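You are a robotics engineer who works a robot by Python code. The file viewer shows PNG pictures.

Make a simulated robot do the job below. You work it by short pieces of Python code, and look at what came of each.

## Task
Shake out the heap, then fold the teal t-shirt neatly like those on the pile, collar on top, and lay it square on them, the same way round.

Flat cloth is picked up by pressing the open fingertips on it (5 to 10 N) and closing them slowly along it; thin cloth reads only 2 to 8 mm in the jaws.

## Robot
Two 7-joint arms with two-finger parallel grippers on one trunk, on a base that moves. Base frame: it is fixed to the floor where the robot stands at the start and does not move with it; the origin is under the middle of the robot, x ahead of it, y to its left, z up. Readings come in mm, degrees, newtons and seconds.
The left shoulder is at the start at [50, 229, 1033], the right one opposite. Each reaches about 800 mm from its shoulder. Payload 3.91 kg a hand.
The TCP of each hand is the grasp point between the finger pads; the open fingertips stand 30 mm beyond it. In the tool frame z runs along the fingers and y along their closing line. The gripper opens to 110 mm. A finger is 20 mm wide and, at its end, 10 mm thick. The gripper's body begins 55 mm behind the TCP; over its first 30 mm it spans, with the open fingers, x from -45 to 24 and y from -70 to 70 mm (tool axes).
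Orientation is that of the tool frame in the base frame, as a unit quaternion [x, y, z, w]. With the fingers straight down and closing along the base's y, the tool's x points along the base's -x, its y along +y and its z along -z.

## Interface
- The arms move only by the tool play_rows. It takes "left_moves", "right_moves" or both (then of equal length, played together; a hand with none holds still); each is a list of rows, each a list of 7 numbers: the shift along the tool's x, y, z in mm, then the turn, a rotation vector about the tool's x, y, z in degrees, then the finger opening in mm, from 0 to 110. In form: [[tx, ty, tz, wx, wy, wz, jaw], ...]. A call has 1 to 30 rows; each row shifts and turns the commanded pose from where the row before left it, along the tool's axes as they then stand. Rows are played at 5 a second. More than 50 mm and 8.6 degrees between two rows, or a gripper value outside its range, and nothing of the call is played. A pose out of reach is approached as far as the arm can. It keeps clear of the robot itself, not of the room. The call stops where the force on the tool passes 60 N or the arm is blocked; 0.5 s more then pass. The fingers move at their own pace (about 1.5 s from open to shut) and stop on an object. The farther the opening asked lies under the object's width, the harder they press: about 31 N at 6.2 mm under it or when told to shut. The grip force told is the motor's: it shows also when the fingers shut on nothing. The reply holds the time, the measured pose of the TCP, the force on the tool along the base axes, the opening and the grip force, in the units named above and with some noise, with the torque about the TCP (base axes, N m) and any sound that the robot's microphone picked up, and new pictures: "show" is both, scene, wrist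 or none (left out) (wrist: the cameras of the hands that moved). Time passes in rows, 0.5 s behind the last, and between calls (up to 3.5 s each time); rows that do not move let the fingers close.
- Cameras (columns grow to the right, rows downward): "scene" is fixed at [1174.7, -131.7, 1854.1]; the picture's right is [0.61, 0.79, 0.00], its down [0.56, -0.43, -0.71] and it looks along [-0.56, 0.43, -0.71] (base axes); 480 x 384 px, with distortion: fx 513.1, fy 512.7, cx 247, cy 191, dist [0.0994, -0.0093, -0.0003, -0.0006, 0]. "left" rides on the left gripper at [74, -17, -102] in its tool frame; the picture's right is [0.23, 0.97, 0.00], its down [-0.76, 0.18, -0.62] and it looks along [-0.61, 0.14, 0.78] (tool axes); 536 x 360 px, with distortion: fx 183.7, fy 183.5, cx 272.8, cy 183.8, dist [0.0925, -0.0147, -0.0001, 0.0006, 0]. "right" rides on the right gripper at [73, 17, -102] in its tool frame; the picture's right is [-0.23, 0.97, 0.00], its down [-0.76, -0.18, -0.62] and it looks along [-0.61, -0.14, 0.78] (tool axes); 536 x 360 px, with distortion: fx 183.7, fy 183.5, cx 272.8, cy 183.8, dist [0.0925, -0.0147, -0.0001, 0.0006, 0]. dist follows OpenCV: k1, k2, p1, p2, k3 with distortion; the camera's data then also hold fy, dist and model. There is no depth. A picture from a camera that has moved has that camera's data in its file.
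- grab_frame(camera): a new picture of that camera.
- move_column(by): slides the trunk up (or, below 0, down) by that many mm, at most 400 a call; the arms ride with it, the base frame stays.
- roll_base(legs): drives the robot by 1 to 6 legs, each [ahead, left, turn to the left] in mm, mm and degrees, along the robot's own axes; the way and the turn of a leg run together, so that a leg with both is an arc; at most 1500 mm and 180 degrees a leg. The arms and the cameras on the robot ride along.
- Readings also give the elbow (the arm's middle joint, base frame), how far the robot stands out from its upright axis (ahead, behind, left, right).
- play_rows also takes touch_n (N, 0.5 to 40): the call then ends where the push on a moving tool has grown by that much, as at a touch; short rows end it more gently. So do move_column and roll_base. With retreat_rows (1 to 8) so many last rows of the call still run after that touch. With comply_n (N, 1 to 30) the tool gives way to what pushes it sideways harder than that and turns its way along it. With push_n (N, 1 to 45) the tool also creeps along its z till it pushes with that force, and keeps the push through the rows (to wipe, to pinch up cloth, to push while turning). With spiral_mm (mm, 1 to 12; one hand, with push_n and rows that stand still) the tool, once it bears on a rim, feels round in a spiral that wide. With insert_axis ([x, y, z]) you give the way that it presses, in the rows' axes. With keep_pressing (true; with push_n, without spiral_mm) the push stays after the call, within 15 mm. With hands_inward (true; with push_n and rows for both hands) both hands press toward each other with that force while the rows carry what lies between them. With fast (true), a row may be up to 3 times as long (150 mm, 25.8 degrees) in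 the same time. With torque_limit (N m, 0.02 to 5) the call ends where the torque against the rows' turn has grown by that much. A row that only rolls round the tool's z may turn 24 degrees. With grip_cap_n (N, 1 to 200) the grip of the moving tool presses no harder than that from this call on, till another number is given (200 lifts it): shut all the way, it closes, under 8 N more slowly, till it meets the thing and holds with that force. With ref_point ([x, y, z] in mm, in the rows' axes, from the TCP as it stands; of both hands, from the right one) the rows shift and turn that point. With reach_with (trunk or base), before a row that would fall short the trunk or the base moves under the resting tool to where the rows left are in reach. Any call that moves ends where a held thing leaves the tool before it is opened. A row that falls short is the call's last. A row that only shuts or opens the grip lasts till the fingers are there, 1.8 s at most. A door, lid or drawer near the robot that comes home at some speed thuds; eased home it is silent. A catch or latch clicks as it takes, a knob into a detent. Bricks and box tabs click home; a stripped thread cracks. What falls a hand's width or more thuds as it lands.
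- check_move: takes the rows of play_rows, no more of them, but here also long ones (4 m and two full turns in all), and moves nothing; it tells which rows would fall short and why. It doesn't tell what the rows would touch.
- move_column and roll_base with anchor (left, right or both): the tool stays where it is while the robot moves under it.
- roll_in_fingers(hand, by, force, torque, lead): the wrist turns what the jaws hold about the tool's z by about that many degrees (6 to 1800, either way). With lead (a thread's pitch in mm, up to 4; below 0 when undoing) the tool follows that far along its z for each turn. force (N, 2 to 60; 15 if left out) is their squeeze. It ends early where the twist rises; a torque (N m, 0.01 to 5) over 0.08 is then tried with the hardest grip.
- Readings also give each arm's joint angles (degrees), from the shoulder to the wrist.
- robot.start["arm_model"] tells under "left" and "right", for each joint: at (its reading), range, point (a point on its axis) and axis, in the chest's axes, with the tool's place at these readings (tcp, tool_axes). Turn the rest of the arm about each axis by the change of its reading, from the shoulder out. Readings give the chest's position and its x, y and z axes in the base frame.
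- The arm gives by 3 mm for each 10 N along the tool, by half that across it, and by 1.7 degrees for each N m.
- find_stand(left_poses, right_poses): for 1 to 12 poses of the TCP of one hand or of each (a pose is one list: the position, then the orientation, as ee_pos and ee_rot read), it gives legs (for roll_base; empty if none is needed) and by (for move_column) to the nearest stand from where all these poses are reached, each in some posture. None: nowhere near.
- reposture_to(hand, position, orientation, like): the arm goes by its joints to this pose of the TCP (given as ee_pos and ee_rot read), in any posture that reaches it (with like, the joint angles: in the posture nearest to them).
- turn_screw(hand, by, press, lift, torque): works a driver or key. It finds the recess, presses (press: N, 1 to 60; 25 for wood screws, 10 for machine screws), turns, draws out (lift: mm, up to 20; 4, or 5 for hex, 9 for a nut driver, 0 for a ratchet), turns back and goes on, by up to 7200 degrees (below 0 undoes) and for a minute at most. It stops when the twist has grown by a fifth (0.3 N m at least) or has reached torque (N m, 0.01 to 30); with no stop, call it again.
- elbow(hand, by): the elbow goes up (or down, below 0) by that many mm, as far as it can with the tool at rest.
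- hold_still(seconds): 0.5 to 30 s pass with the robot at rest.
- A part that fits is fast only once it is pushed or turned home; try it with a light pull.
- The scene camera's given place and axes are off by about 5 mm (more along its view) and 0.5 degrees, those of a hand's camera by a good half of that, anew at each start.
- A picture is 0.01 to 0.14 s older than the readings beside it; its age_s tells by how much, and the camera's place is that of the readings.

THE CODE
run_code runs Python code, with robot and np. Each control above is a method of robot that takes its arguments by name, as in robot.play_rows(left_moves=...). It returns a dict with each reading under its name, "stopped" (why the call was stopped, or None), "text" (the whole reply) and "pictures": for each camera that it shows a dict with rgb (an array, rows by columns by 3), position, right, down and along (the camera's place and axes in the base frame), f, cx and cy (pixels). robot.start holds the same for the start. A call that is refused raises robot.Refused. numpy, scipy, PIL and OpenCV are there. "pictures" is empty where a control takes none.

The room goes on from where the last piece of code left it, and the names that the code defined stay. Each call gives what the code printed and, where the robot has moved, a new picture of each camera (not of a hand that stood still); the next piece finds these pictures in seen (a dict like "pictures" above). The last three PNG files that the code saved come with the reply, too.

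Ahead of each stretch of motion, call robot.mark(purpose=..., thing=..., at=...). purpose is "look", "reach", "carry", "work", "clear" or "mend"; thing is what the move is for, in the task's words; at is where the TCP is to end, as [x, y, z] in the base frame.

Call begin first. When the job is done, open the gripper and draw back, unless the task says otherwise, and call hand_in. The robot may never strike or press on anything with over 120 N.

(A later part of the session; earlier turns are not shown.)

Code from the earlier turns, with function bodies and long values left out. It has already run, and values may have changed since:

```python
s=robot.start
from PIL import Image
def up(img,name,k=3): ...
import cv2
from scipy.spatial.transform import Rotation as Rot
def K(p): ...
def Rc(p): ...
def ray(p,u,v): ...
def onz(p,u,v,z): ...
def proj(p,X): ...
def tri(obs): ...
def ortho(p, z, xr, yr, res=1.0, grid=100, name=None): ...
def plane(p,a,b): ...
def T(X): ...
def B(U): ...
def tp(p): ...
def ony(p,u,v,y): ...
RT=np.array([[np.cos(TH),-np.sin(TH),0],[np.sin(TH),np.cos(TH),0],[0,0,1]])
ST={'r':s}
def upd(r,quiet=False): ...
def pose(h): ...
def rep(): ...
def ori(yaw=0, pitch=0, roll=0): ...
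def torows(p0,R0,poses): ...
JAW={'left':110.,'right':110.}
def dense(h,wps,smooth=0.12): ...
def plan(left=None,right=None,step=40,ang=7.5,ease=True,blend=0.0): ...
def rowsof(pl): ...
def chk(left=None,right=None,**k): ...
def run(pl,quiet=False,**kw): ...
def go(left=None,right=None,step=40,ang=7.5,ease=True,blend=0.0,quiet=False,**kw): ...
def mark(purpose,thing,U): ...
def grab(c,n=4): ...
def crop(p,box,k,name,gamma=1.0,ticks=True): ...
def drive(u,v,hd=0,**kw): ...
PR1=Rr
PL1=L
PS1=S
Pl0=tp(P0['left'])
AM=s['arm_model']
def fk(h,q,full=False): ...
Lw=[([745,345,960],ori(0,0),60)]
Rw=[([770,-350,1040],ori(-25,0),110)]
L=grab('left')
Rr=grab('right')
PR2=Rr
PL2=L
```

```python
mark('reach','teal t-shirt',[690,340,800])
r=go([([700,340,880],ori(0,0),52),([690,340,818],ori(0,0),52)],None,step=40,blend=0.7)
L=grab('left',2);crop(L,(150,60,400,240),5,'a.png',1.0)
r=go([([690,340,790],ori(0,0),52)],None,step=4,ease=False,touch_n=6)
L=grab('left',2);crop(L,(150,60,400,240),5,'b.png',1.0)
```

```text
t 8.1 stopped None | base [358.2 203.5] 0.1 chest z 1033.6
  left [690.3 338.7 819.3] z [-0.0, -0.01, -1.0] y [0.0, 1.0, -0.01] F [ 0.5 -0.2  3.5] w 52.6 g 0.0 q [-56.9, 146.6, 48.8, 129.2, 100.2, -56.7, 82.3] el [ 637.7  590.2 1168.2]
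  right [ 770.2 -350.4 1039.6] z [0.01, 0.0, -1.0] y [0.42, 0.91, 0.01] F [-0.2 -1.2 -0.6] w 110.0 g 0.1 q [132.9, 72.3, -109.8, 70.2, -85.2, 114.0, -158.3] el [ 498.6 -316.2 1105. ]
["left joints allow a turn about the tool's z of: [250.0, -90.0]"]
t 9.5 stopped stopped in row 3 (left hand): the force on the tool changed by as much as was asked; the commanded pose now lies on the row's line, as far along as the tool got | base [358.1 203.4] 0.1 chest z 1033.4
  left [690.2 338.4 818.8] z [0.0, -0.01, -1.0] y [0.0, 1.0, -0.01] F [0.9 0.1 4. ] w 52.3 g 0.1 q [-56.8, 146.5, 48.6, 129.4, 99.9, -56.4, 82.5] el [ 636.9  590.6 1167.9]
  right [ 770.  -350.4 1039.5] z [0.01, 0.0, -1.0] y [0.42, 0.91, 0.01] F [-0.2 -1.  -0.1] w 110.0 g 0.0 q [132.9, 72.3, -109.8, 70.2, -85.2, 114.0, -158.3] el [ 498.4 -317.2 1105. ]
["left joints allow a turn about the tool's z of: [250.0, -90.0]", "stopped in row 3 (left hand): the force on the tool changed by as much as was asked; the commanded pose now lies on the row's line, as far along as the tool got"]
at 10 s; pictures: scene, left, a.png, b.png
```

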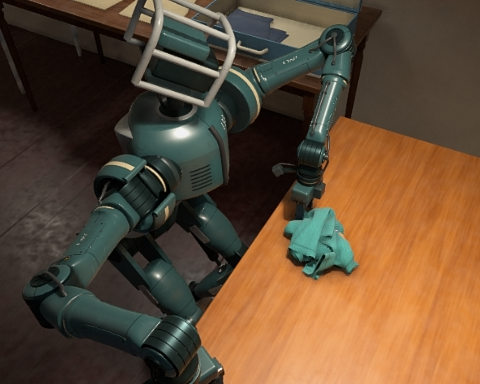

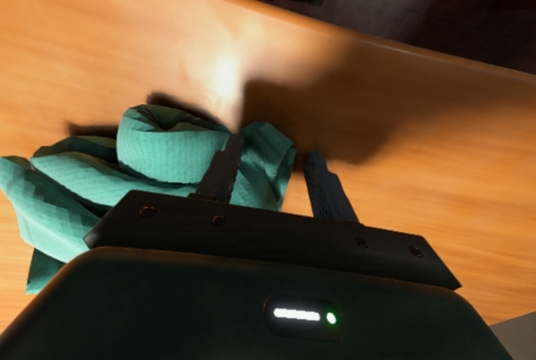

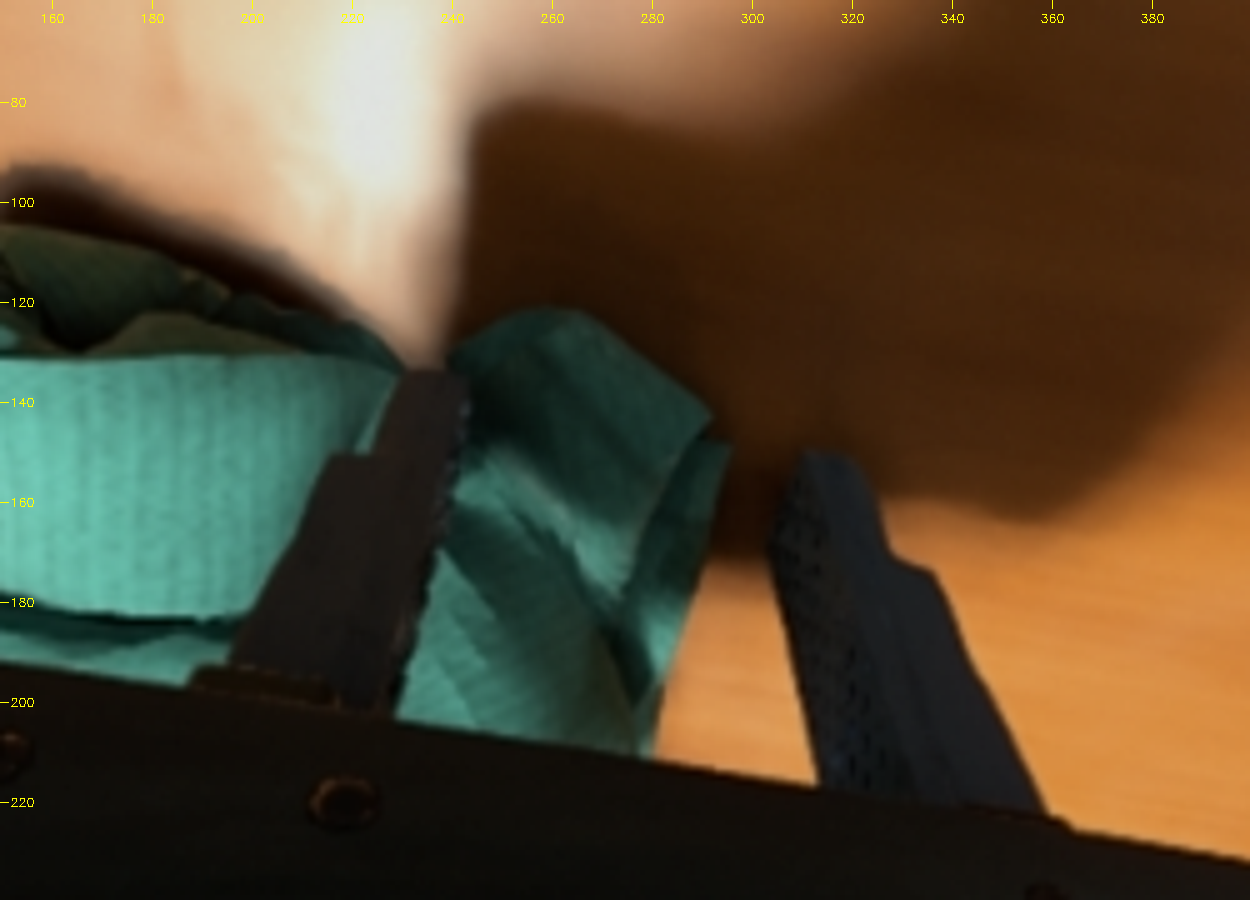

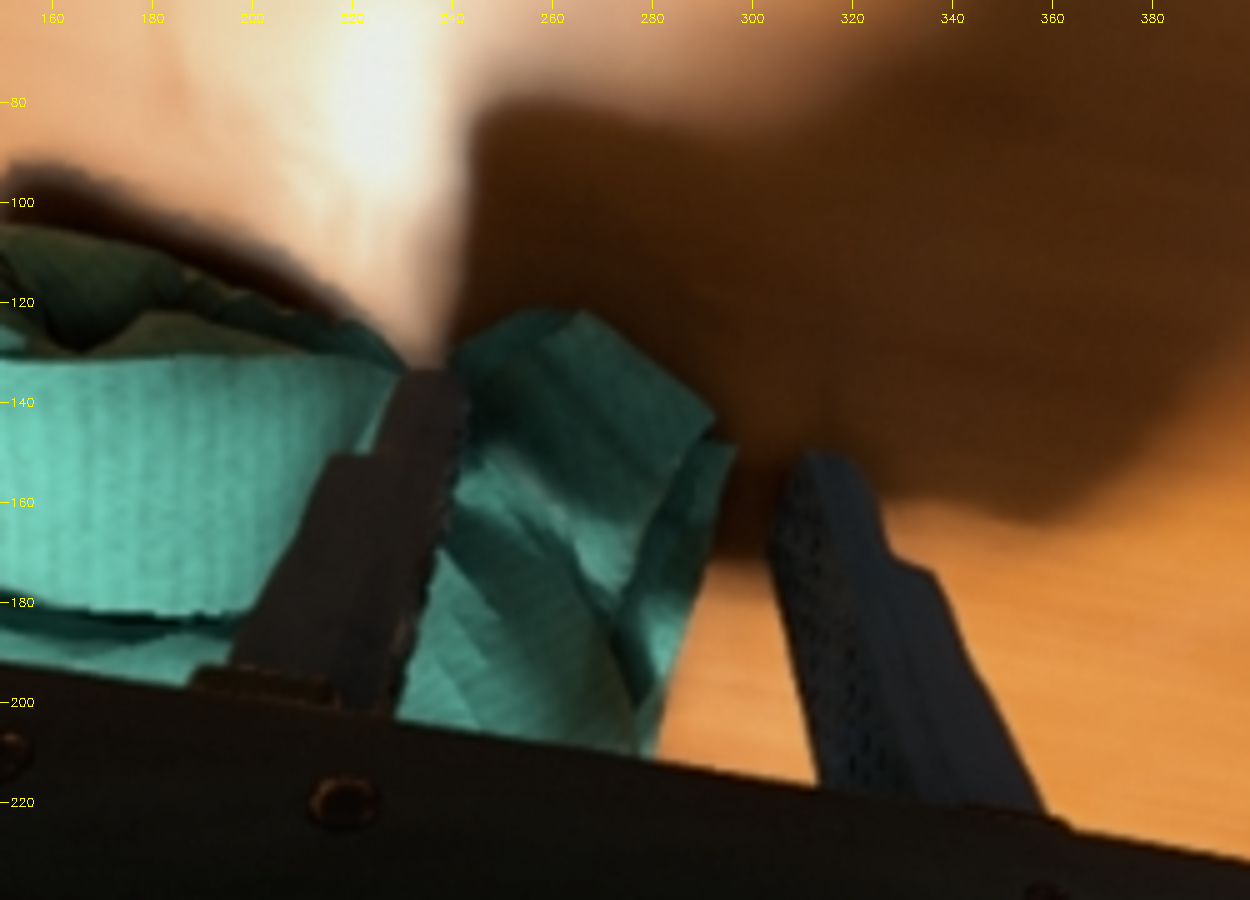

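```python
r=go([([689,343,826],ori(0,0),46),([686,349,820],ori(0,0),46)],None,step=10,ease=False,quiet=True)
r=upd(robot.play_rows(left_moves=[[0,0,0,0,0,0,46]]*7,push_n=7))
L=grab('left',2);crop(L,(150,60,400,240),5,'a.png',0.8)
print(r['text'][-400:])
```

```text
t 15.8 stopped None | base [358.2 203.5] 0.1 chest z 1033.4
  left [685.2 349.4 816.9] z [-0.0, 0.0, -1.0] y [0.0, 1.0, 0.0] F [-0.2  0.6  6.2] w 46.4 g 0.1 q [-56.1, 145.2, 47.2, 130.6, 99.4, -56.8, 82.0] el [ 632.2  597.1 1169. ]
  right [ 769.9 -350.5 1039.4] z [0.01, 0.0, -1.0] y [0.42, 0.91, 0.01] F [ 0.  -1.  -0.4] w 110.0 g 0.0 q [132.9, 72.3, -109.8, 70.2, -85.2, 114.0, -158.3] el [ 498.2 -316.9 1104.9]
 72.3, -109.8, 70.2, -85.2, 114.0, -158.3]
right_elbow: [583.9, -87.9, 1104.9]
left joints allow a turn about the tool's z of: [250.0, -90.0]
trunk travel left (down, up): [-253.0, 250.0]
robot x, y, heading: [245.0, 331.2, 24.0]
stands out: [460.0, 300.0, 470.0, 620.0]
chest position: [246.2, 329.3, 1033.4]
chest axes: [[0.9122, 0.4098, 0.0004], [-0.4098, 0.9122, 0.0001], [-0.0003, -0.0002, 1.0]]
at 16 s; pictures: scene, left, a.png
```

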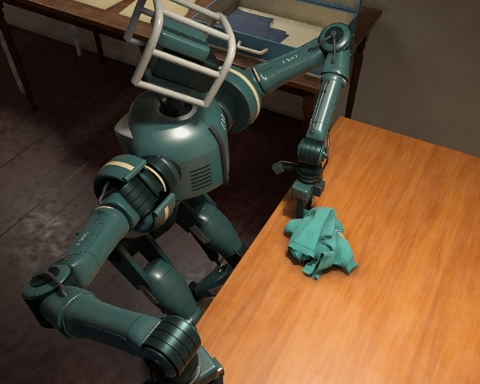

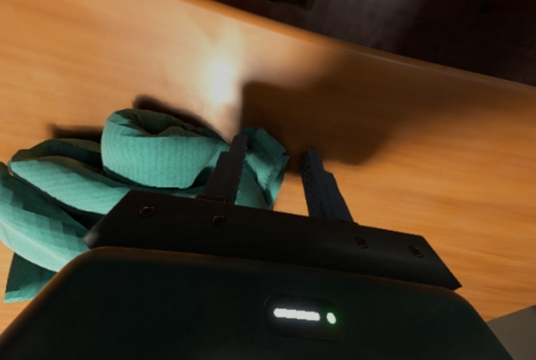

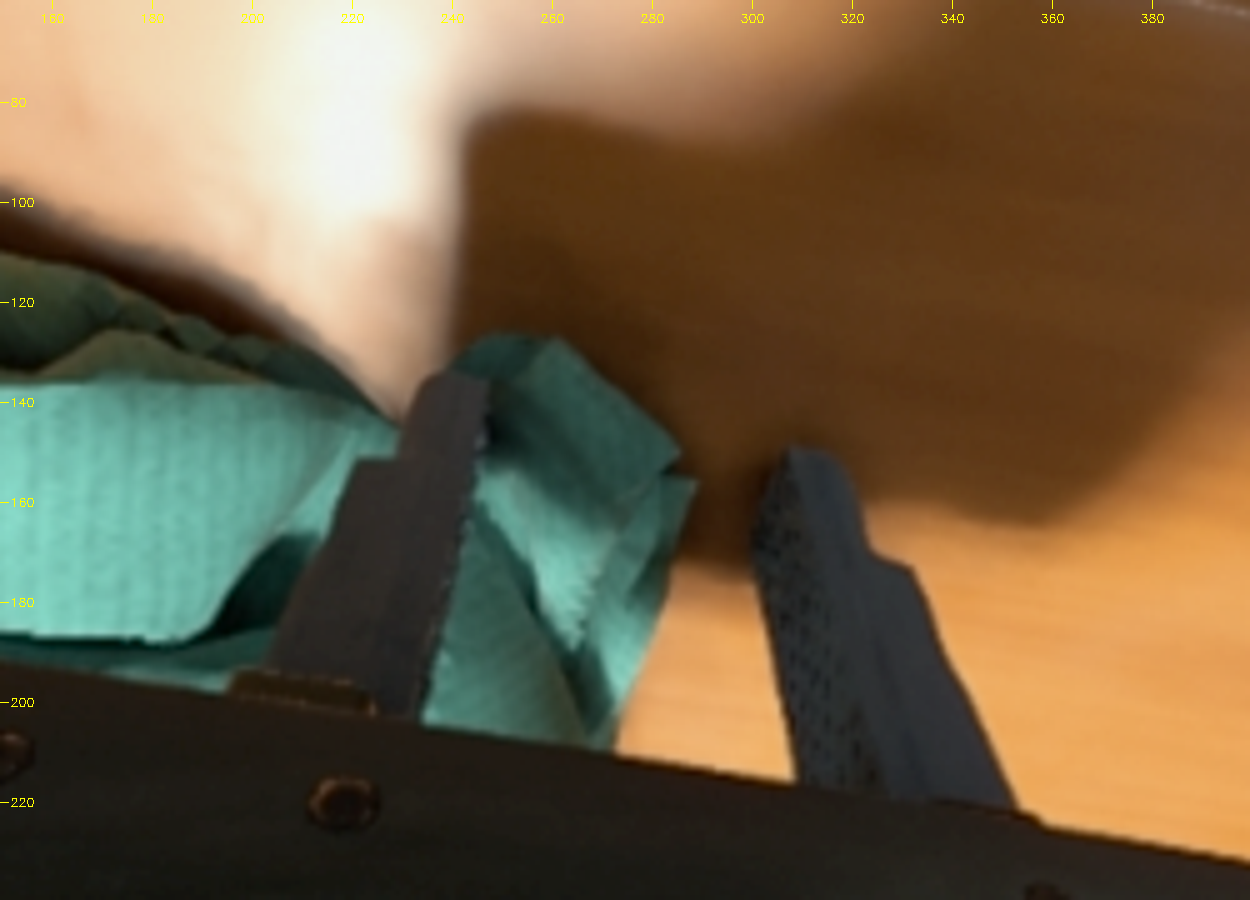

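```python
p,R=pose('left')
for zt in (20,25,30):
    print(zt,proj(L,[p+R@[10,23,zt],p+R@[-10,23,zt],p+R@[10,-23,zt]]).tolist())
PL3=L
def edgepts(P,cols,rr):
    out=[]
    g=P['rgb'].astype(float)[:,:,0]
    for c in cols:
        col=g[rr[0]:rr[1],c-1:c+2].mean(1); d=np.diff(col); i=np.argmax(d)
        w=np.clip(d[max(i-2,0):i+3],0,None); out.append((c,rr[0]+0.5+max(i-2,0)+(w*np.arange(len(w))).sum()/w.sum()))
    return out
for nm,P,cols,rr in [('L3',PL3,(290,350,420,500),(0,100)),('R1',PR1,(20,160,240,320,420),(0,140)),('L0',Pl0,(20,100,230,300,400,500),(70,185))]:
    e=edgepts(P,cols,rr)
    for z in (770,787): print(nm,z,[onz(P,c,r_,z)[:2].round().tolist() for c,r_ in e])
for z in (770,787): print('corners',z,onz(PS1,340,116.7,z),onz(PL1,435,11,z),onz(PR2,117,94,z))
# wood grain match
def hp(im):
    g=im.astype(np.float32)[:,:,1]; return cv2.GaussianBlur(g,(0,0),1.5)-cv2.GaussianBlur(g,(0,0),8)
for z in range(755,800,5):
    o=[hp(ortho(P,z,(800,940),(480,640),1,0)) for P in (PR1,PL1,PS1)]
    print(z,[round(float(np.corrcoef(o[i].ravel(),o[j].ravel())[0,1]),2) for i,j in((0,1),(0,2),(1,2))])
```

```text
20 [[305.8527537635521, 156.35962251514115], [297.59347424758136, 177.06182012938905], [245.3456597287568, 143.695711643249]]
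25 [[304.95516992885274, 153.0886747147704], [296.9643128796015, 173.54772025500154], [246.10308742066275, 140.61081534265122]]
30 [[304.1063461901809, 149.9869734075108], [296.3674290783023, 170.20415421799413], [246.81817978550177, 137.69152945950603]]
L3 770 [[608.0, 342.0], [607.0, 380.0], [607.0, 428.0], [606.0, 486.0]]
L3 787 [[608.0, 341.0], [608.0, 375.0], [607.0, 417.0], [607.0, 468.0]]
R1 770 [[615.0, -239.0], [611.0, 51.0], [612.0, 203.0], [611.0, 340.0], [610.0, 480.0]]
R1 787 [[613.0, -216.0], [609.0, 61.0], [610.0, 206.0], [609.0, 337.0], [608.0, 470.0]]
L0 770 [[615.0, -400.0], [614.0, -203.0], [612.0, 110.0], [611.0, 268.0], [610.0, 462.0], [609.0, 618.0]]
L0 787 [[608.0, -372.0], [607.0, -184.0], [605.0, 115.0], [604.0, 267.0], [603.0, 452.0], [602.0, 601.0]]
corners 770 [611.9 831.6 770. ] [602.8 832.3 770. ] [ 613.2 -576.5  770. ]
corners 787 [618.3 809.2 787. ] [605.8 822.3 787. ] [ 617.5 -564.2  787. ]
755 [-0.08, -0.04, -0.08]
760 [-0.06, -0.07, -0.05]
765 [-0.02, -0.05, 0.06]
770 [0.04, 0.09, 0.17]
775 [0.1, 0.19, 0.16]
780 [0.14, -0.03, 0.06]
785 [0.14, -0.09, -0.05]
790 [0.11, -0.06, -0.12]
795 [0.07, 0.05, -0.11]
at 16 s; pictures: none, as the robot has not moved
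```

```python
r=upd(robot.play_rows(left_moves=[[0,0,0,0,0,0,j] for j in (42,38,34,30,26,22,18,14,10,5,0,0,0)],push_n=8));JAW['left']=0
L=grab('left',2);crop(L,(150,60,400,240),5,'a.png',0.8)
```

```text
t 23.8 stopped None | base [358.2 203.5] 0.1 chest z 1033.4
  left [685.6 348.2 816.8] z [0.0, 0.0, -1.0] y [0.0, 1.0, 0.0] F [ 0.8 -2.2  7.7] w 6.2 g 8.8 q [-56.0, 145.6, 47.1, 130.7, 99.0, -56.6, 82.6] el [ 633.1  594.5 1169.9]
  right [ 770.  -350.6 1039.5] z [0.01, 0.0, -1.0] y [0.42, 0.91, 0.01] F [-0.3 -1.  -0.2] w 110.0 g 0.1 q [132.9, 72.3, -109.8, 70.2, -85.2, 114.0, -158.3] el [ 498.5 -316.3 1105.1]
at 24 s; pictures: scene, left, a.png
```

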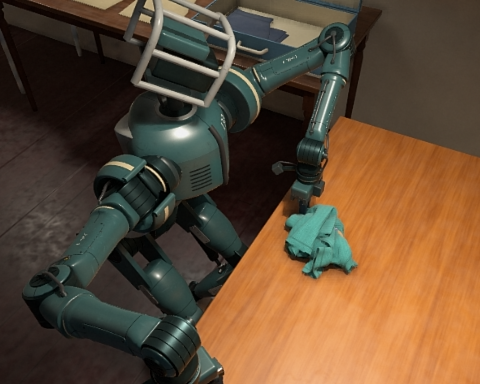

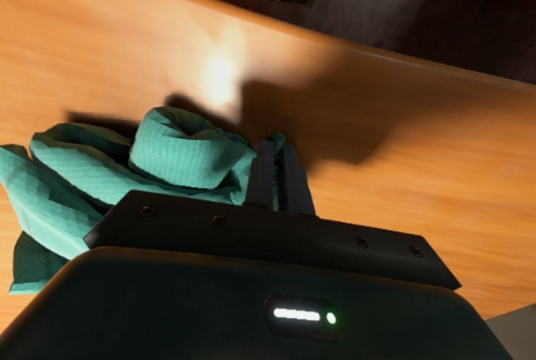

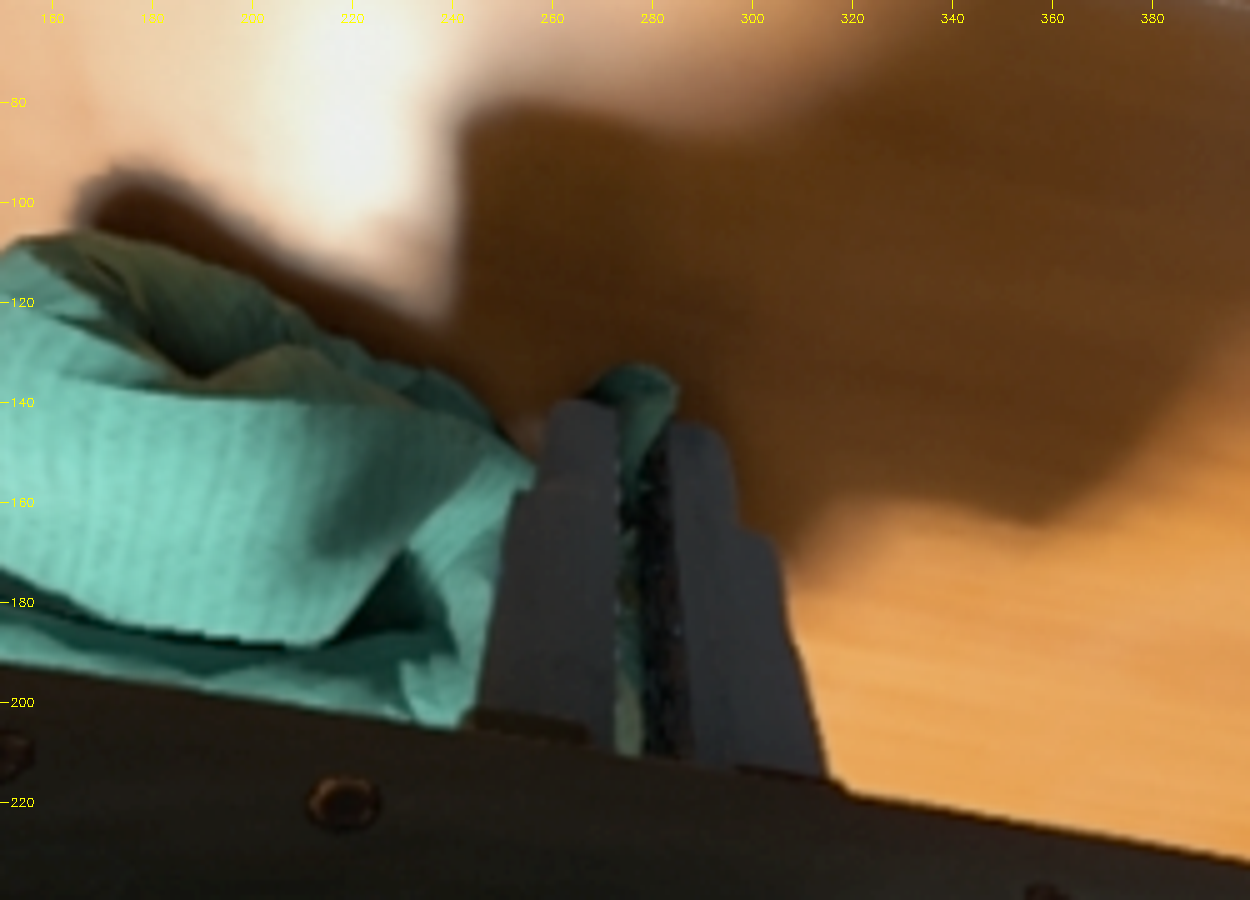

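```python
mark('work','shake out the heap',[790,300,1430])
r=upd(robot.move_column(by=200))
S=grab('scene');crop(S,(220,100,420,320),5,'a.png')
Lw=[([790,300,1430],ori(-80,65),0)]
Rw=[([740,-130,1130],ori(-25,0),110)]
_=chk(Lw,None)
```

```text
t 26.8 stopped None | base [358.2 203.5] 0.1 chest z 1232.4
  left [ 685.   349.4 1011.9] z [-0.0, 0.01, -1.0] y [-0.0, 1.0, 0.01] F [ 0.2  0.2 -0.7] w 6.2 g 9.4 q [-56.5, 146.0, 46.7, 130.5, 98.7, -56.5, 82.8] el [ 635.1  593.8 1367.8]
  right [ 770.2 -350.4 1239.1] z [0.01, 0.0, -1.0] y [0.42, 0.91, 0.01] F [-0.  -1.3 -0.4] w 110.0 g 0.0 q [133.4, 72.3, -110.4, 70.2, -85.1, 113.9, -158.3] el [ 497.4 -316.7 1305.1]
every row is in reach
at 27 s; pictures: scene, right, left, a.png
```

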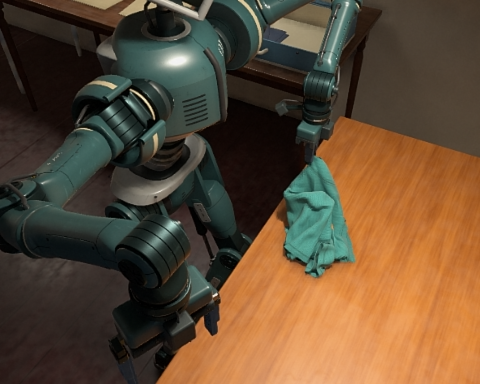

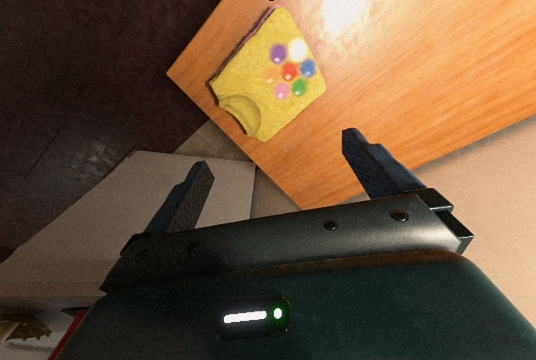

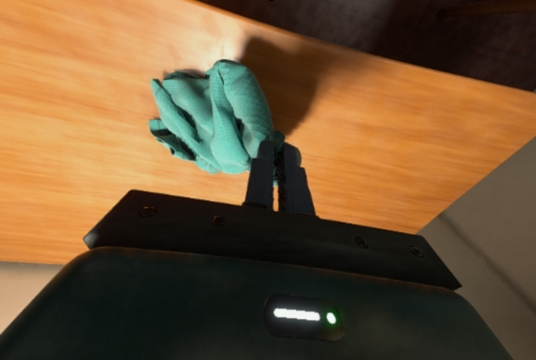

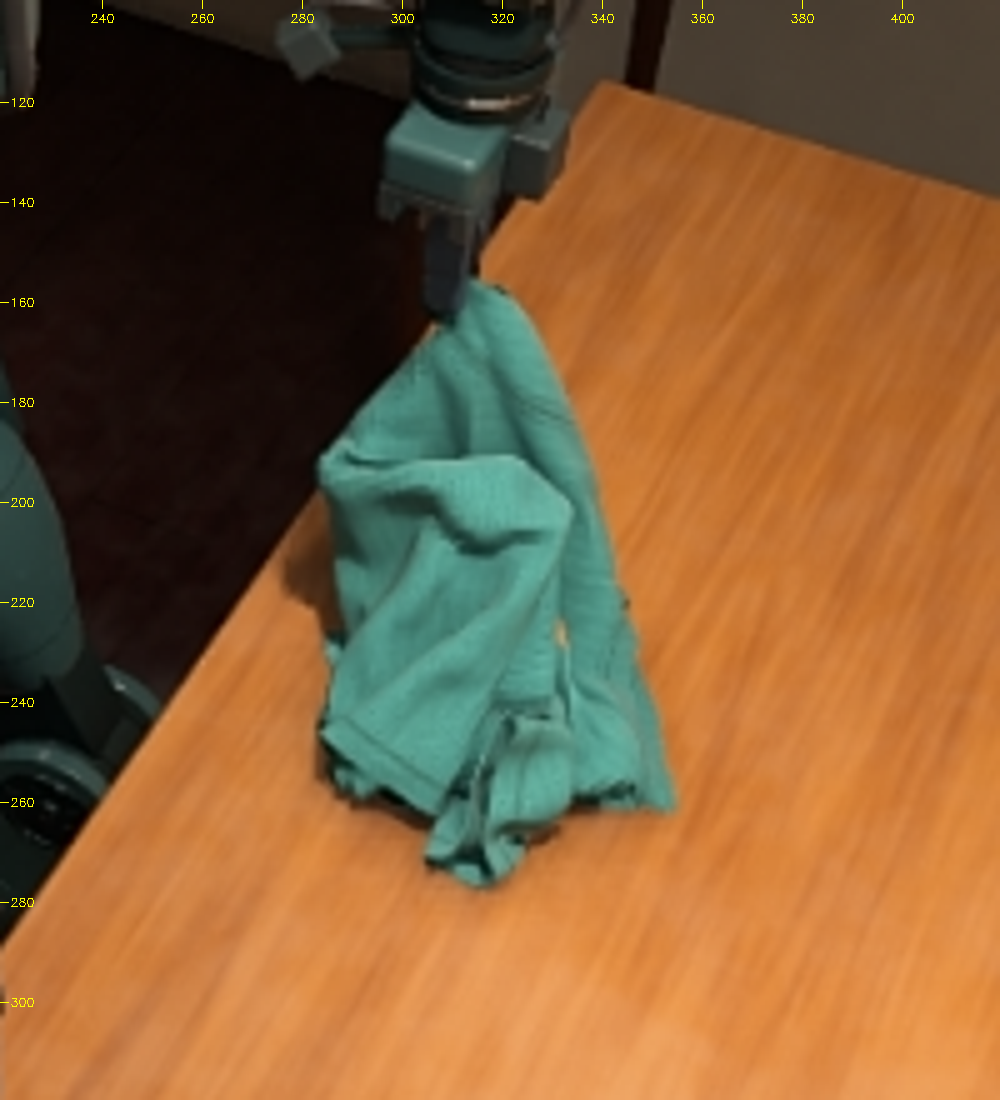

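```python
r=go(Lw,None,step=45)
S=grab('scene');crop(S,(220,0,440,320),4,'a.png')
```

```text
t 30.1 stopped None | base [358.2 203.5] 0.1 chest z 1234.0
  left [ 791.  301. 1431.] z [0.16, -0.89, -0.42] y [0.98, 0.18, -0.0] F [ 0.2 -0.1 -1.2] w 3.5 g 30.8 q [-54.3, 129.9, 93.5, 92.5, 148.0, -61.0, -29.9] el [ 579.6  656.4 1360.1]
  right [ 770.4 -350.5 1239.4] z [0.01, 0.0, -1.0] y [0.42, 0.91, 0.01] F [-0.2 -1.4 -0.5] w 110.0 g 0.1 q [133.3, 72.3, -110.4, 70.3, -85.1, 113.8, -158.3] el [ 497.4 -316.6 1305.9]
["left joints allow a turn about the tool's z of: [150.0, -210.0]"]
at 30 s; pictures: scene, left, a.png
```

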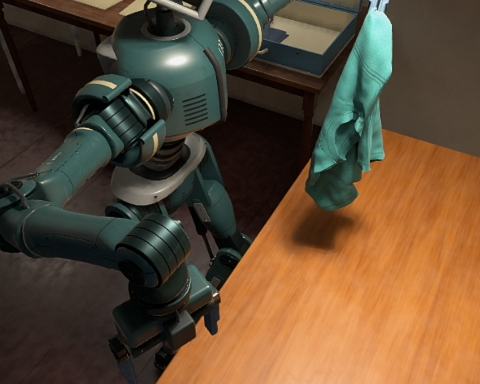

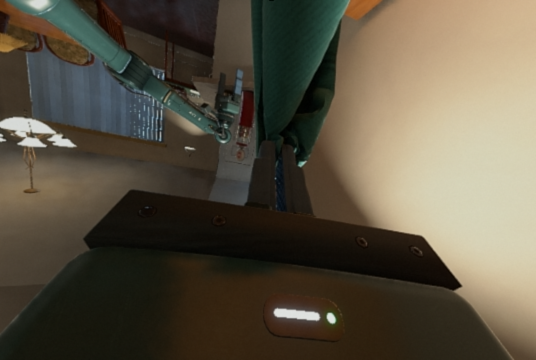

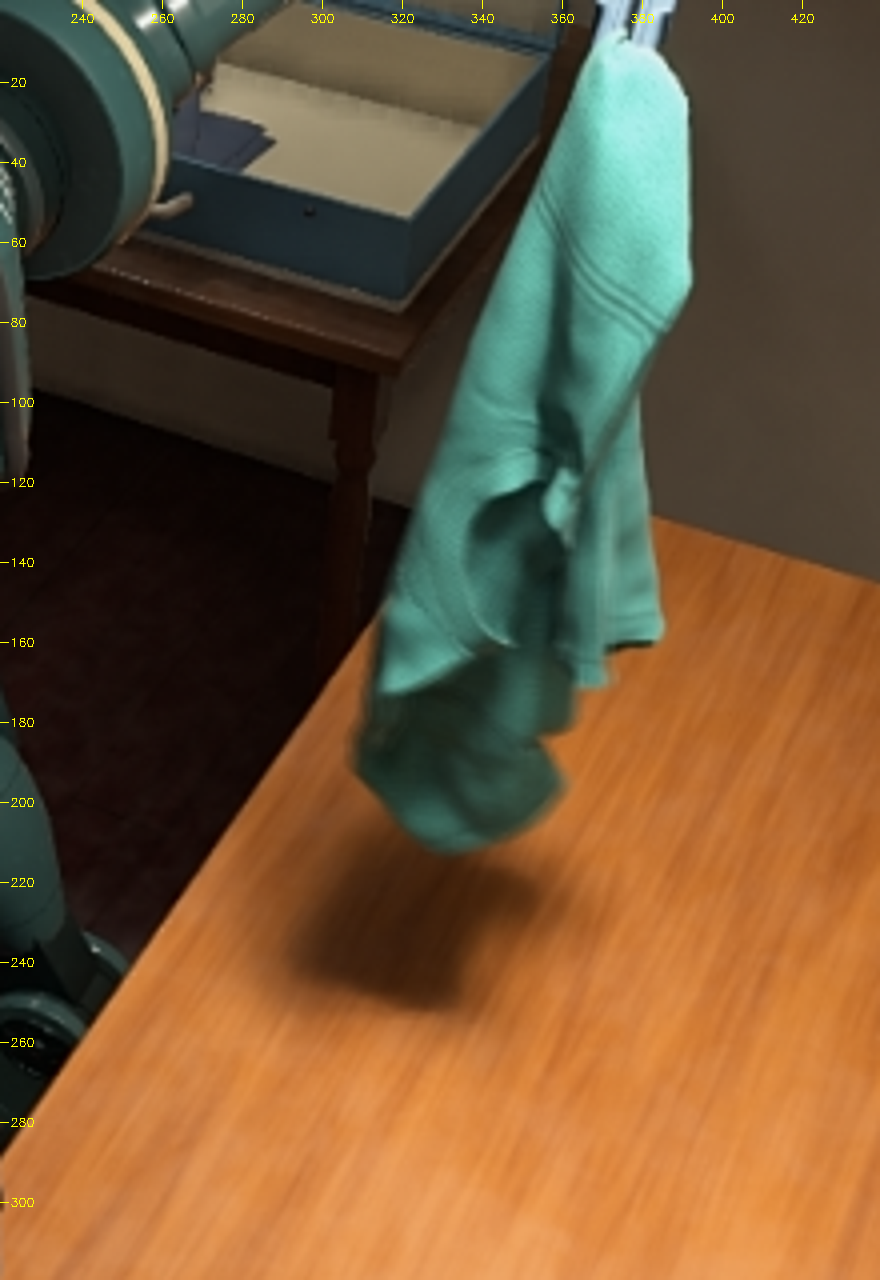

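```python
mark('work','shake out the heap',[790,300,1440])
p,R=pose('left')
seq=[(0,0,70),(0,0,70),(0,0,-50),(0,0,-50),(0,0,70),(0,0,70),(0,0,-50),(0,0,-50),(0,0,30),(0,0,10)]+[(0,0,10)]*6
r=run({'left':[(p+np.array(d),R,0) for d in seq]},fast=True)
S=grab('scene',1);crop(S,(220,0,440,320),4,'a.png')
```

```text
t 34.0 stopped None | base [358.2 203.5] 0.1 chest z 1233.7
  left [ 790.3  301.  1441.5] z [0.16, -0.89, -0.42] y [0.98, 0.18, -0.0] F [ 0.1 -0.3 -1.2] w 3.5 g 30.9 q [-53.5, 130.8, 93.9, 90.8, 148.2, -62.0, -29.5] el [ 580.1  652.8 1363.9]
  right [ 770.4 -350.2 1239.6] z [0.01, 0.0, -1.0] y [0.42, 0.91, 0.01] F [-0.3 -0.9 -0.3] w 110.0 g 0.0 q [133.3, 72.3, -110.4, 70.3, -85.1, 113.9, -158.3] el [ 497.4 -316.5 1305.2]
["left joints allow a turn about the tool's z of: [150.0, -210.0]"]
at 34 s; pictures: scene, left, a.png
```

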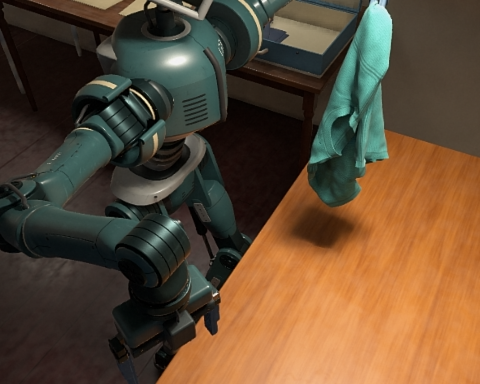

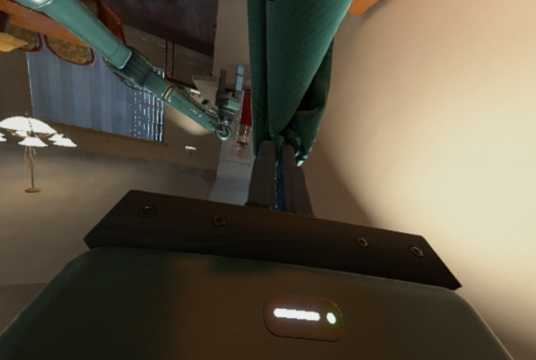

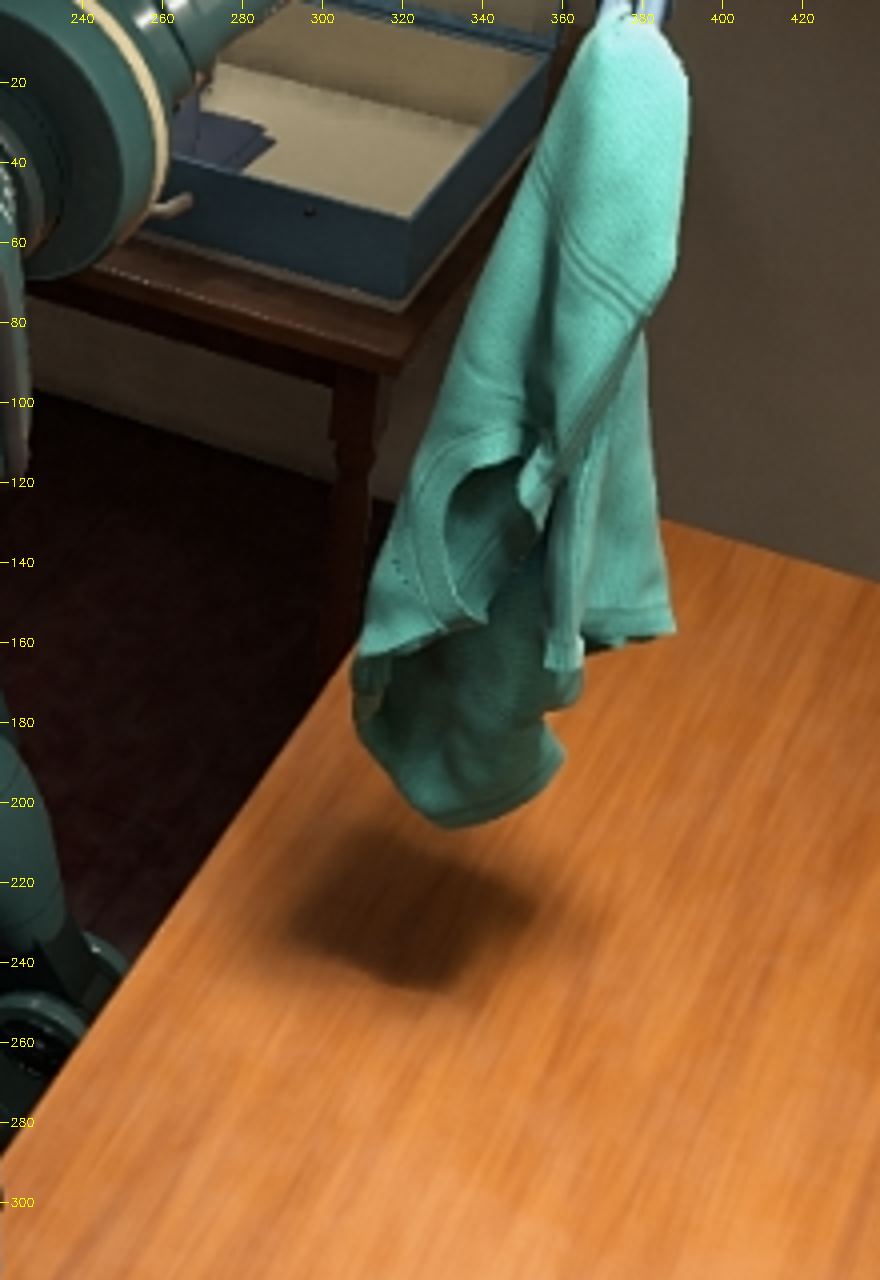

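```python
from scipy.optimize import least_squares
def chest():
    r=ST['r']; return T(r['chest position']), RT.T@np.array(r['chest axes']).T
def ik(h,p,R,q0,ch=None,w=0.02):
    c,Rc_=ch if ch is not None else chest()
    pc=Rc_.T@(np.array(p,float)-c); Rr_=Rc_.T@R
    rng=np.array(AM[h]['range']); q0=np.clip(np.array(q0,float),rng[:,0]+3,rng[:,1]-3)
    def f(q):
        a,b=fk(h,q); U,_,Vt=np.linalg.svd(b)
        return np.r_[a-pc,3*Rot.from_matrix(Rr_.T@U@Vt).as_rotvec(degrees=True),w*(q-q0)]
    o=least_squares(f,q0,bounds=(rng[:,0]+2,rng[:,1]-2))
    a,b,pts=fk(h,o.x,True)
    return o.x,round(float(np.linalg.norm(o.fun[:6])),1),c+Rc_@pts[3]
def chat(u,v,hd,z): return np.array([u,v,z],float),Rot.from_euler('z',hd,degrees=True).as_matrix()
def repost(h,p,R,like):
    return upd(robot.reposture_to(hand=h,position=[float(x) for x in B(p)],orientation=[float(x) for x in Rot.from_matrix(RT@R).as_quat()],like=[float(x) for x in like]))
for q0 in ([0,60,-60,100,-120,-60,0],[0,60,-60,100,120,-60,0],[40,60,-60,100,60,60,0],[40,60,-60,100,-60,60,0],[40,60,-60,100,0,-60,0]):
    for R_ in (ori(90,90),ori(-90,-90),ori(80,60)):
        print(ik('right',[770,0,1080],R_,q0))
    print()
def onu(p,a,b,u):
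    d=ray(p,a,b); o=np.array(p['position'],float); return o+d*(u-o[0])/d[0]
def onv(p,a,b,v):
    d=ray(p,a,b); o=np.array(p['position'],float); return o+d*(v-o[1])/d[1]
for nm,a in dict(shoulder=(310,162),collar=(341,155),low=(331,206),hem=(388,157)).items():
    print(nm,[onv(S,*a,v) for v in (150,200,250,300,350)])
print('shadow',onz(S,322,228,772))
```

```text
(array([ 28.9,  65. , -41.1,  99.6, -20.5,  64.5,  84. ]), 0.0, array([ 493.4, -302.1, 1116. ]))
(array([ 101.2,   66.6, -133.8,   99.7, -162. ,  -63.9,   51.8]), 0.1, array([ 547.8, -305.1, 1246.7]))
(array([ 44.9,  75.1, -50.1, 114.7, -51.3,  51.9, 117.9]), 0.0, array([ 487. , -322.3, 1175.9]))

(array([ 13.3,  46.5,  -9.9,  99.6, 135.6, -76. , -77.1]), 0.0, array([ 479.8, -249. , 1028. ]))
(array([ 32.1,  66.5, -45.8,  99.7, 162. , -63.9,  81.9]), 0.0, array([ 495.8, -305.1, 1125.1]))
(array([ 25. ,  66.3, -23.9, 114.7, 117.7, -61.3, -54.7]), 0.0, array([ 483.6, -307.3, 1121.8]))

(array([ 62.4,  71.6, -84.5,  99.7,  -1.8,  61.7,  68.4]), 0.0, array([ 515.7, -314.4, 1181.2]))
(array([  38.6,   68.5,  -54.6,   99.7,  -13.7,   62.9, -101.7]), 0.0, array([ 500.6, -309.1, 1140.4]))
(array([ 69.8,  77.9, -78.7, 114.7, -43.5,  47. , 112. ]), 0.1, array([ 491.5, -325.7, 1208.5]))

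(array([ 43.9,  69.7, -61.5,  99.6, -10.6,  62.5,  75.8]), 0.0, array([ 504.2, -311.2, 1151. ]))
(array([ 14. ,  48.9, -12.7,  99.6, -41.8,  74.1, -79.1]), 0.0, array([ 480.1, -257.6, 1037.7]))
(array([ 55.8,  76.9, -62.8, 114.7, -47.6,  49.4, 115.1]), 0.0, array([ 489. , -324.5, 1191.9]))

(array([ 54.6,  71.1, -75. ,  99.7,  -5.3,  61.9,  71.4]), 0.0, array([ 510.9, -313.7, 1169.3]))
(array([ 32.3,  66.5, -46.1,  99.7, -17.8,  63.8, -98.2]), 0.0, array([ 496. , -305.2, 1125.6]))
(array([ 16.6,  46.3,  -2.8, 114.7, 102.3, -81.1, -47.2]), 0.0, array([ 491.2, -250.3, 1033.6]))

shoulder [array([ 760.4,  150. , 1157.7]), array([ 743.,  200., 1111.]), array([ 725.5,  250. , 1064.4]), array([ 708.1,  300. , 1017.7]), array([690.7, 350. , 971.1])]
collar [array([ 821. ,  150. , 1201.5]), array([ 807.6,  200. , 1157.7]), array([ 794.2,  250. , 1114. ]), array([ 780.9,  300. , 1070.3]), array([ 767.5,  350. , 1026.6])]
low [array([ 818.4,  150. , 1056.8]), array([ 804.9,  200. , 1003.4]), array([791.3, 250. , 950. ]), array([777.8, 300. , 896.6]), array([764.2, 350. , 843.2])]
hem [array([ 907.2,  150. , 1232.1]), array([ 899.6,  200. , 1190.4]), array([ 892. ,  250. , 1148.7]), array([ 884.4,  300. , 1107. ]), array([ 876.8,  350. , 1065.4])]
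shadow [755.9 326.3 772. ]
at 34 s; pictures: none, as the robot has not moved
```

```python
PS2=grab('scene',4)
Rw=[([770,20,1170],ori(-90,-88),80)]
c=chk(None,Rw)
if 'every row' in c['text']:
    mark('reach','teal t-shirt',[770,20,1170])
    r=go(None,Rw,step=45)
    Rr=grab('right');S=grab('scene')
    im=Image.fromarray(Rr['rgb'][0:230,130:410]).resize((1400,1150),Image.BICUBIC)
    crop(Rr,(130,0,410,230),5,'a.png',0.8)
    crop(PS2,(290,80,400,220),9,'b.png',0.8)
```

```text
every row is in reach
t 38.3 stopped None | base [358.2 203.5] 0.1 chest z 1233.0
  left [ 790.5  300.9 1441.1] z [0.16, -0.89, -0.42] y [0.98, 0.18, -0.0] F [ 0.3 -0.5 -1.1] w 3.5 g 31.4 q [-53.5, 130.8, 93.9, 90.8, 148.3, -62.0, -29.5] el [ 580.1  652.8 1363.9]
  right [ 770.    20.1 1170.4] z [0.0, 1.0, -0.04] y [1.0, 0.0, 0.0] F [ 0.1  0.4 -0.7] w 80.0 g 0.0 q [103.0, 73.0, -115.7, 107.9, 6.3, 56.1, -105.2] el [ 518.5 -318.5 1248.9]
["right joints allow a turn about the tool's z of: [290.0, -70.0]"]
at 38 s; pictures: scene, right, a.png, b.png
```

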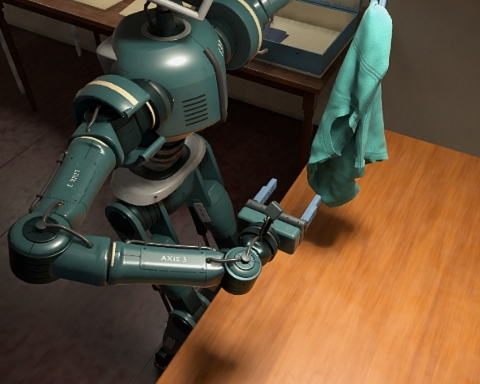

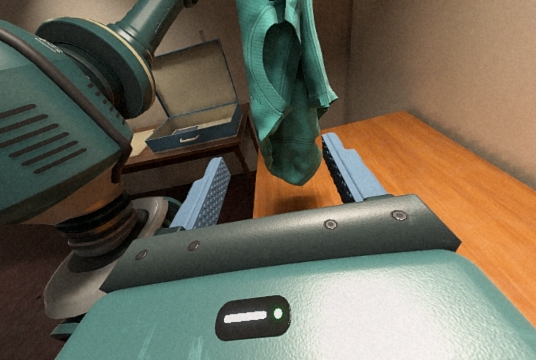

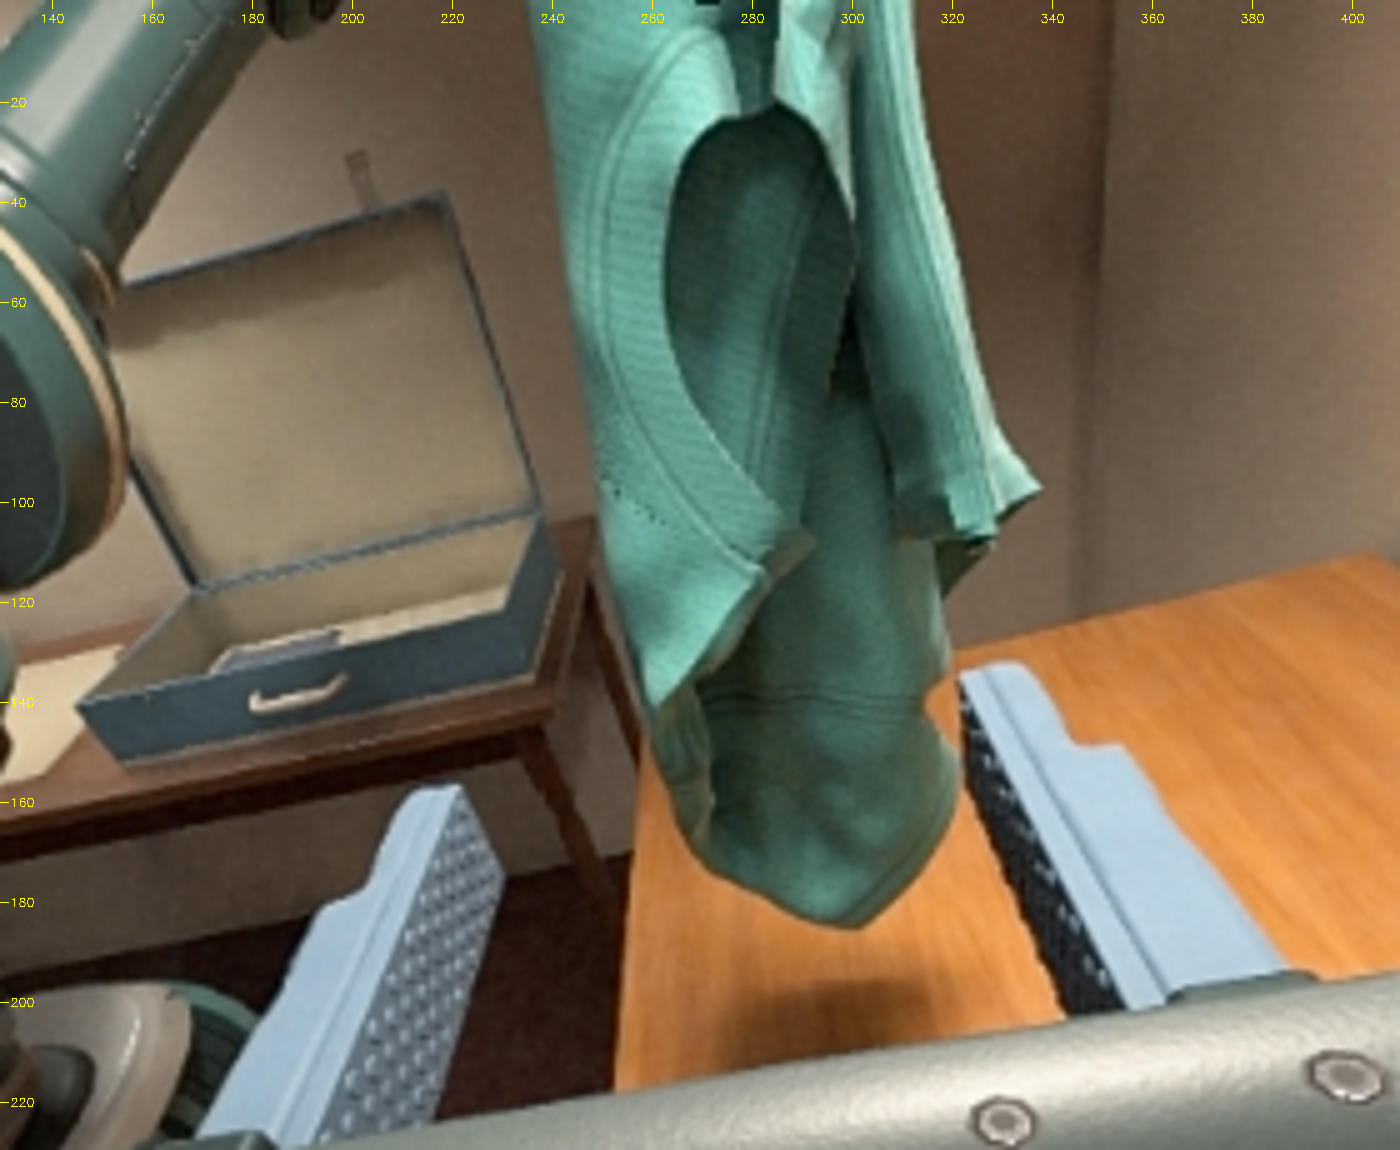

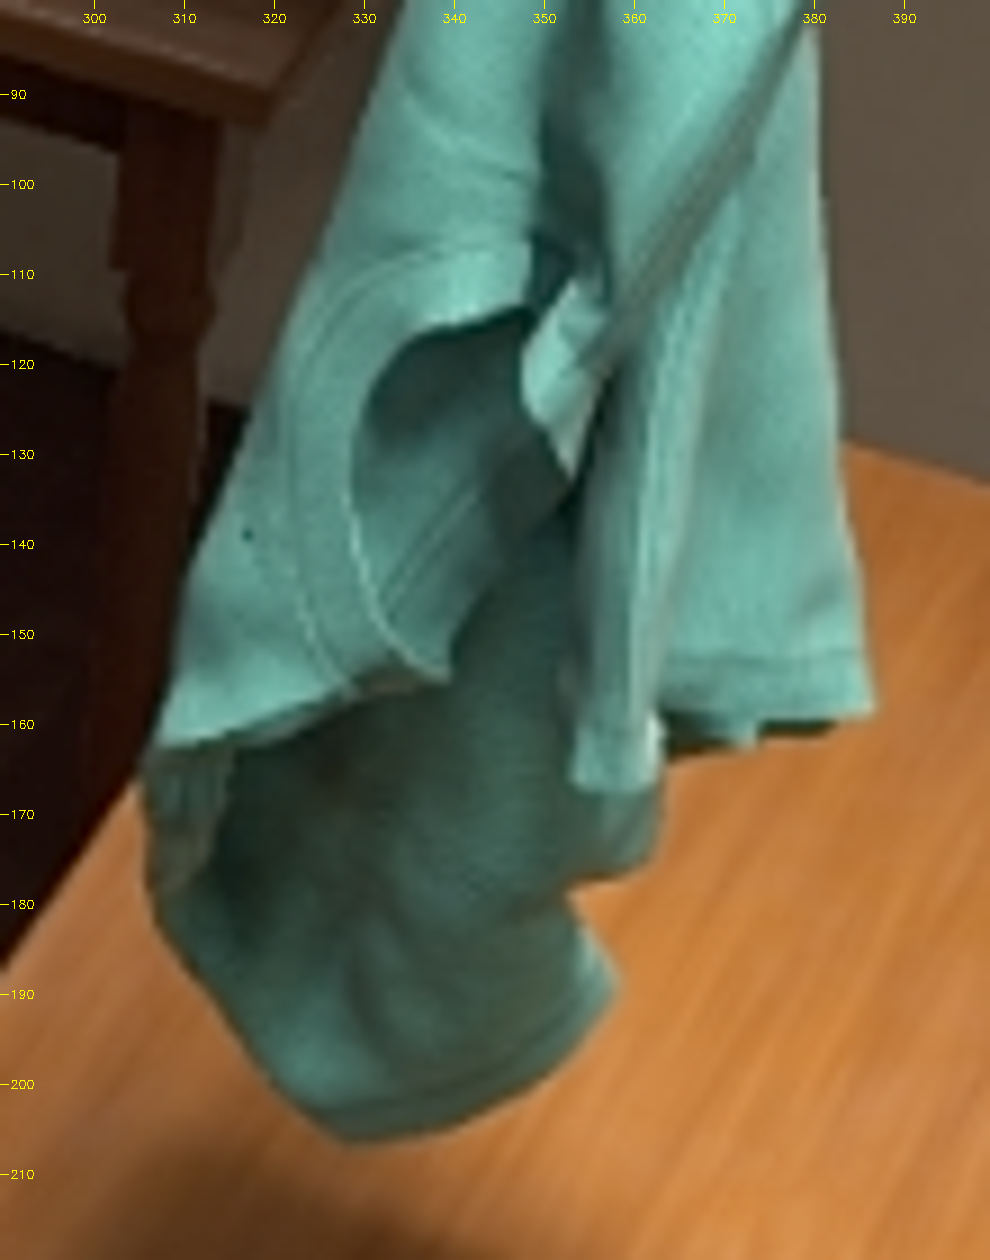

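```python
PR3=Rr
for nm,a,b in [('collar pt',(339.5,155),(292,107)),('collar base',(329,156.5),(282,114)),('sh',(307.5,162),(261,140)),('sh2',(308,180),(269,168)),('tip',(329,206.5),(300,185)),('sl low',(358,189),(322,155)),('pit',(353,179),(314,139)),('hemc',(386.5,158),(337.5,97)),('hem2',(361,167),(327,107)),('collar top',(348,114),(284,20))]:
    print(nm,tri([(PS2,*a),(PR3,*b)]))
L=grab('left');crop(L,(180,0,400,200),5,'a.png',0.6)
```

```text
collar pt (array([ 797.6,  215.3, 1145.3]), [3.4, 3.4])
collar base (array([ 780.5,  200.6, 1144.5]), [2.7, 2.7])
sh (array([ 738.6,  193. , 1115.6]), [1.2, 1.2])
sh2 (array([ 734.4,  219.3, 1039.6]), [2.7, 2.7])
tip (array([787.7, 243.2, 957.1]), [3.0, 3.0])
sl low (array([ 843.2,  266. , 1016.8]), [1.2, 1.2])
pit (array([ 829.8,  244.2, 1066.8]), [3.4, 3.4])
hemc (array([ 882.3,  285.4, 1118. ]), [2.9, 2.9])
hem2 (array([ 848.3,  214.6, 1133. ]), [2.2, 2.2])
collar top (array([ 800.5,  224.4, 1242.9]), [0.2, 0.2])
at 38 s; pictures: a.png
```

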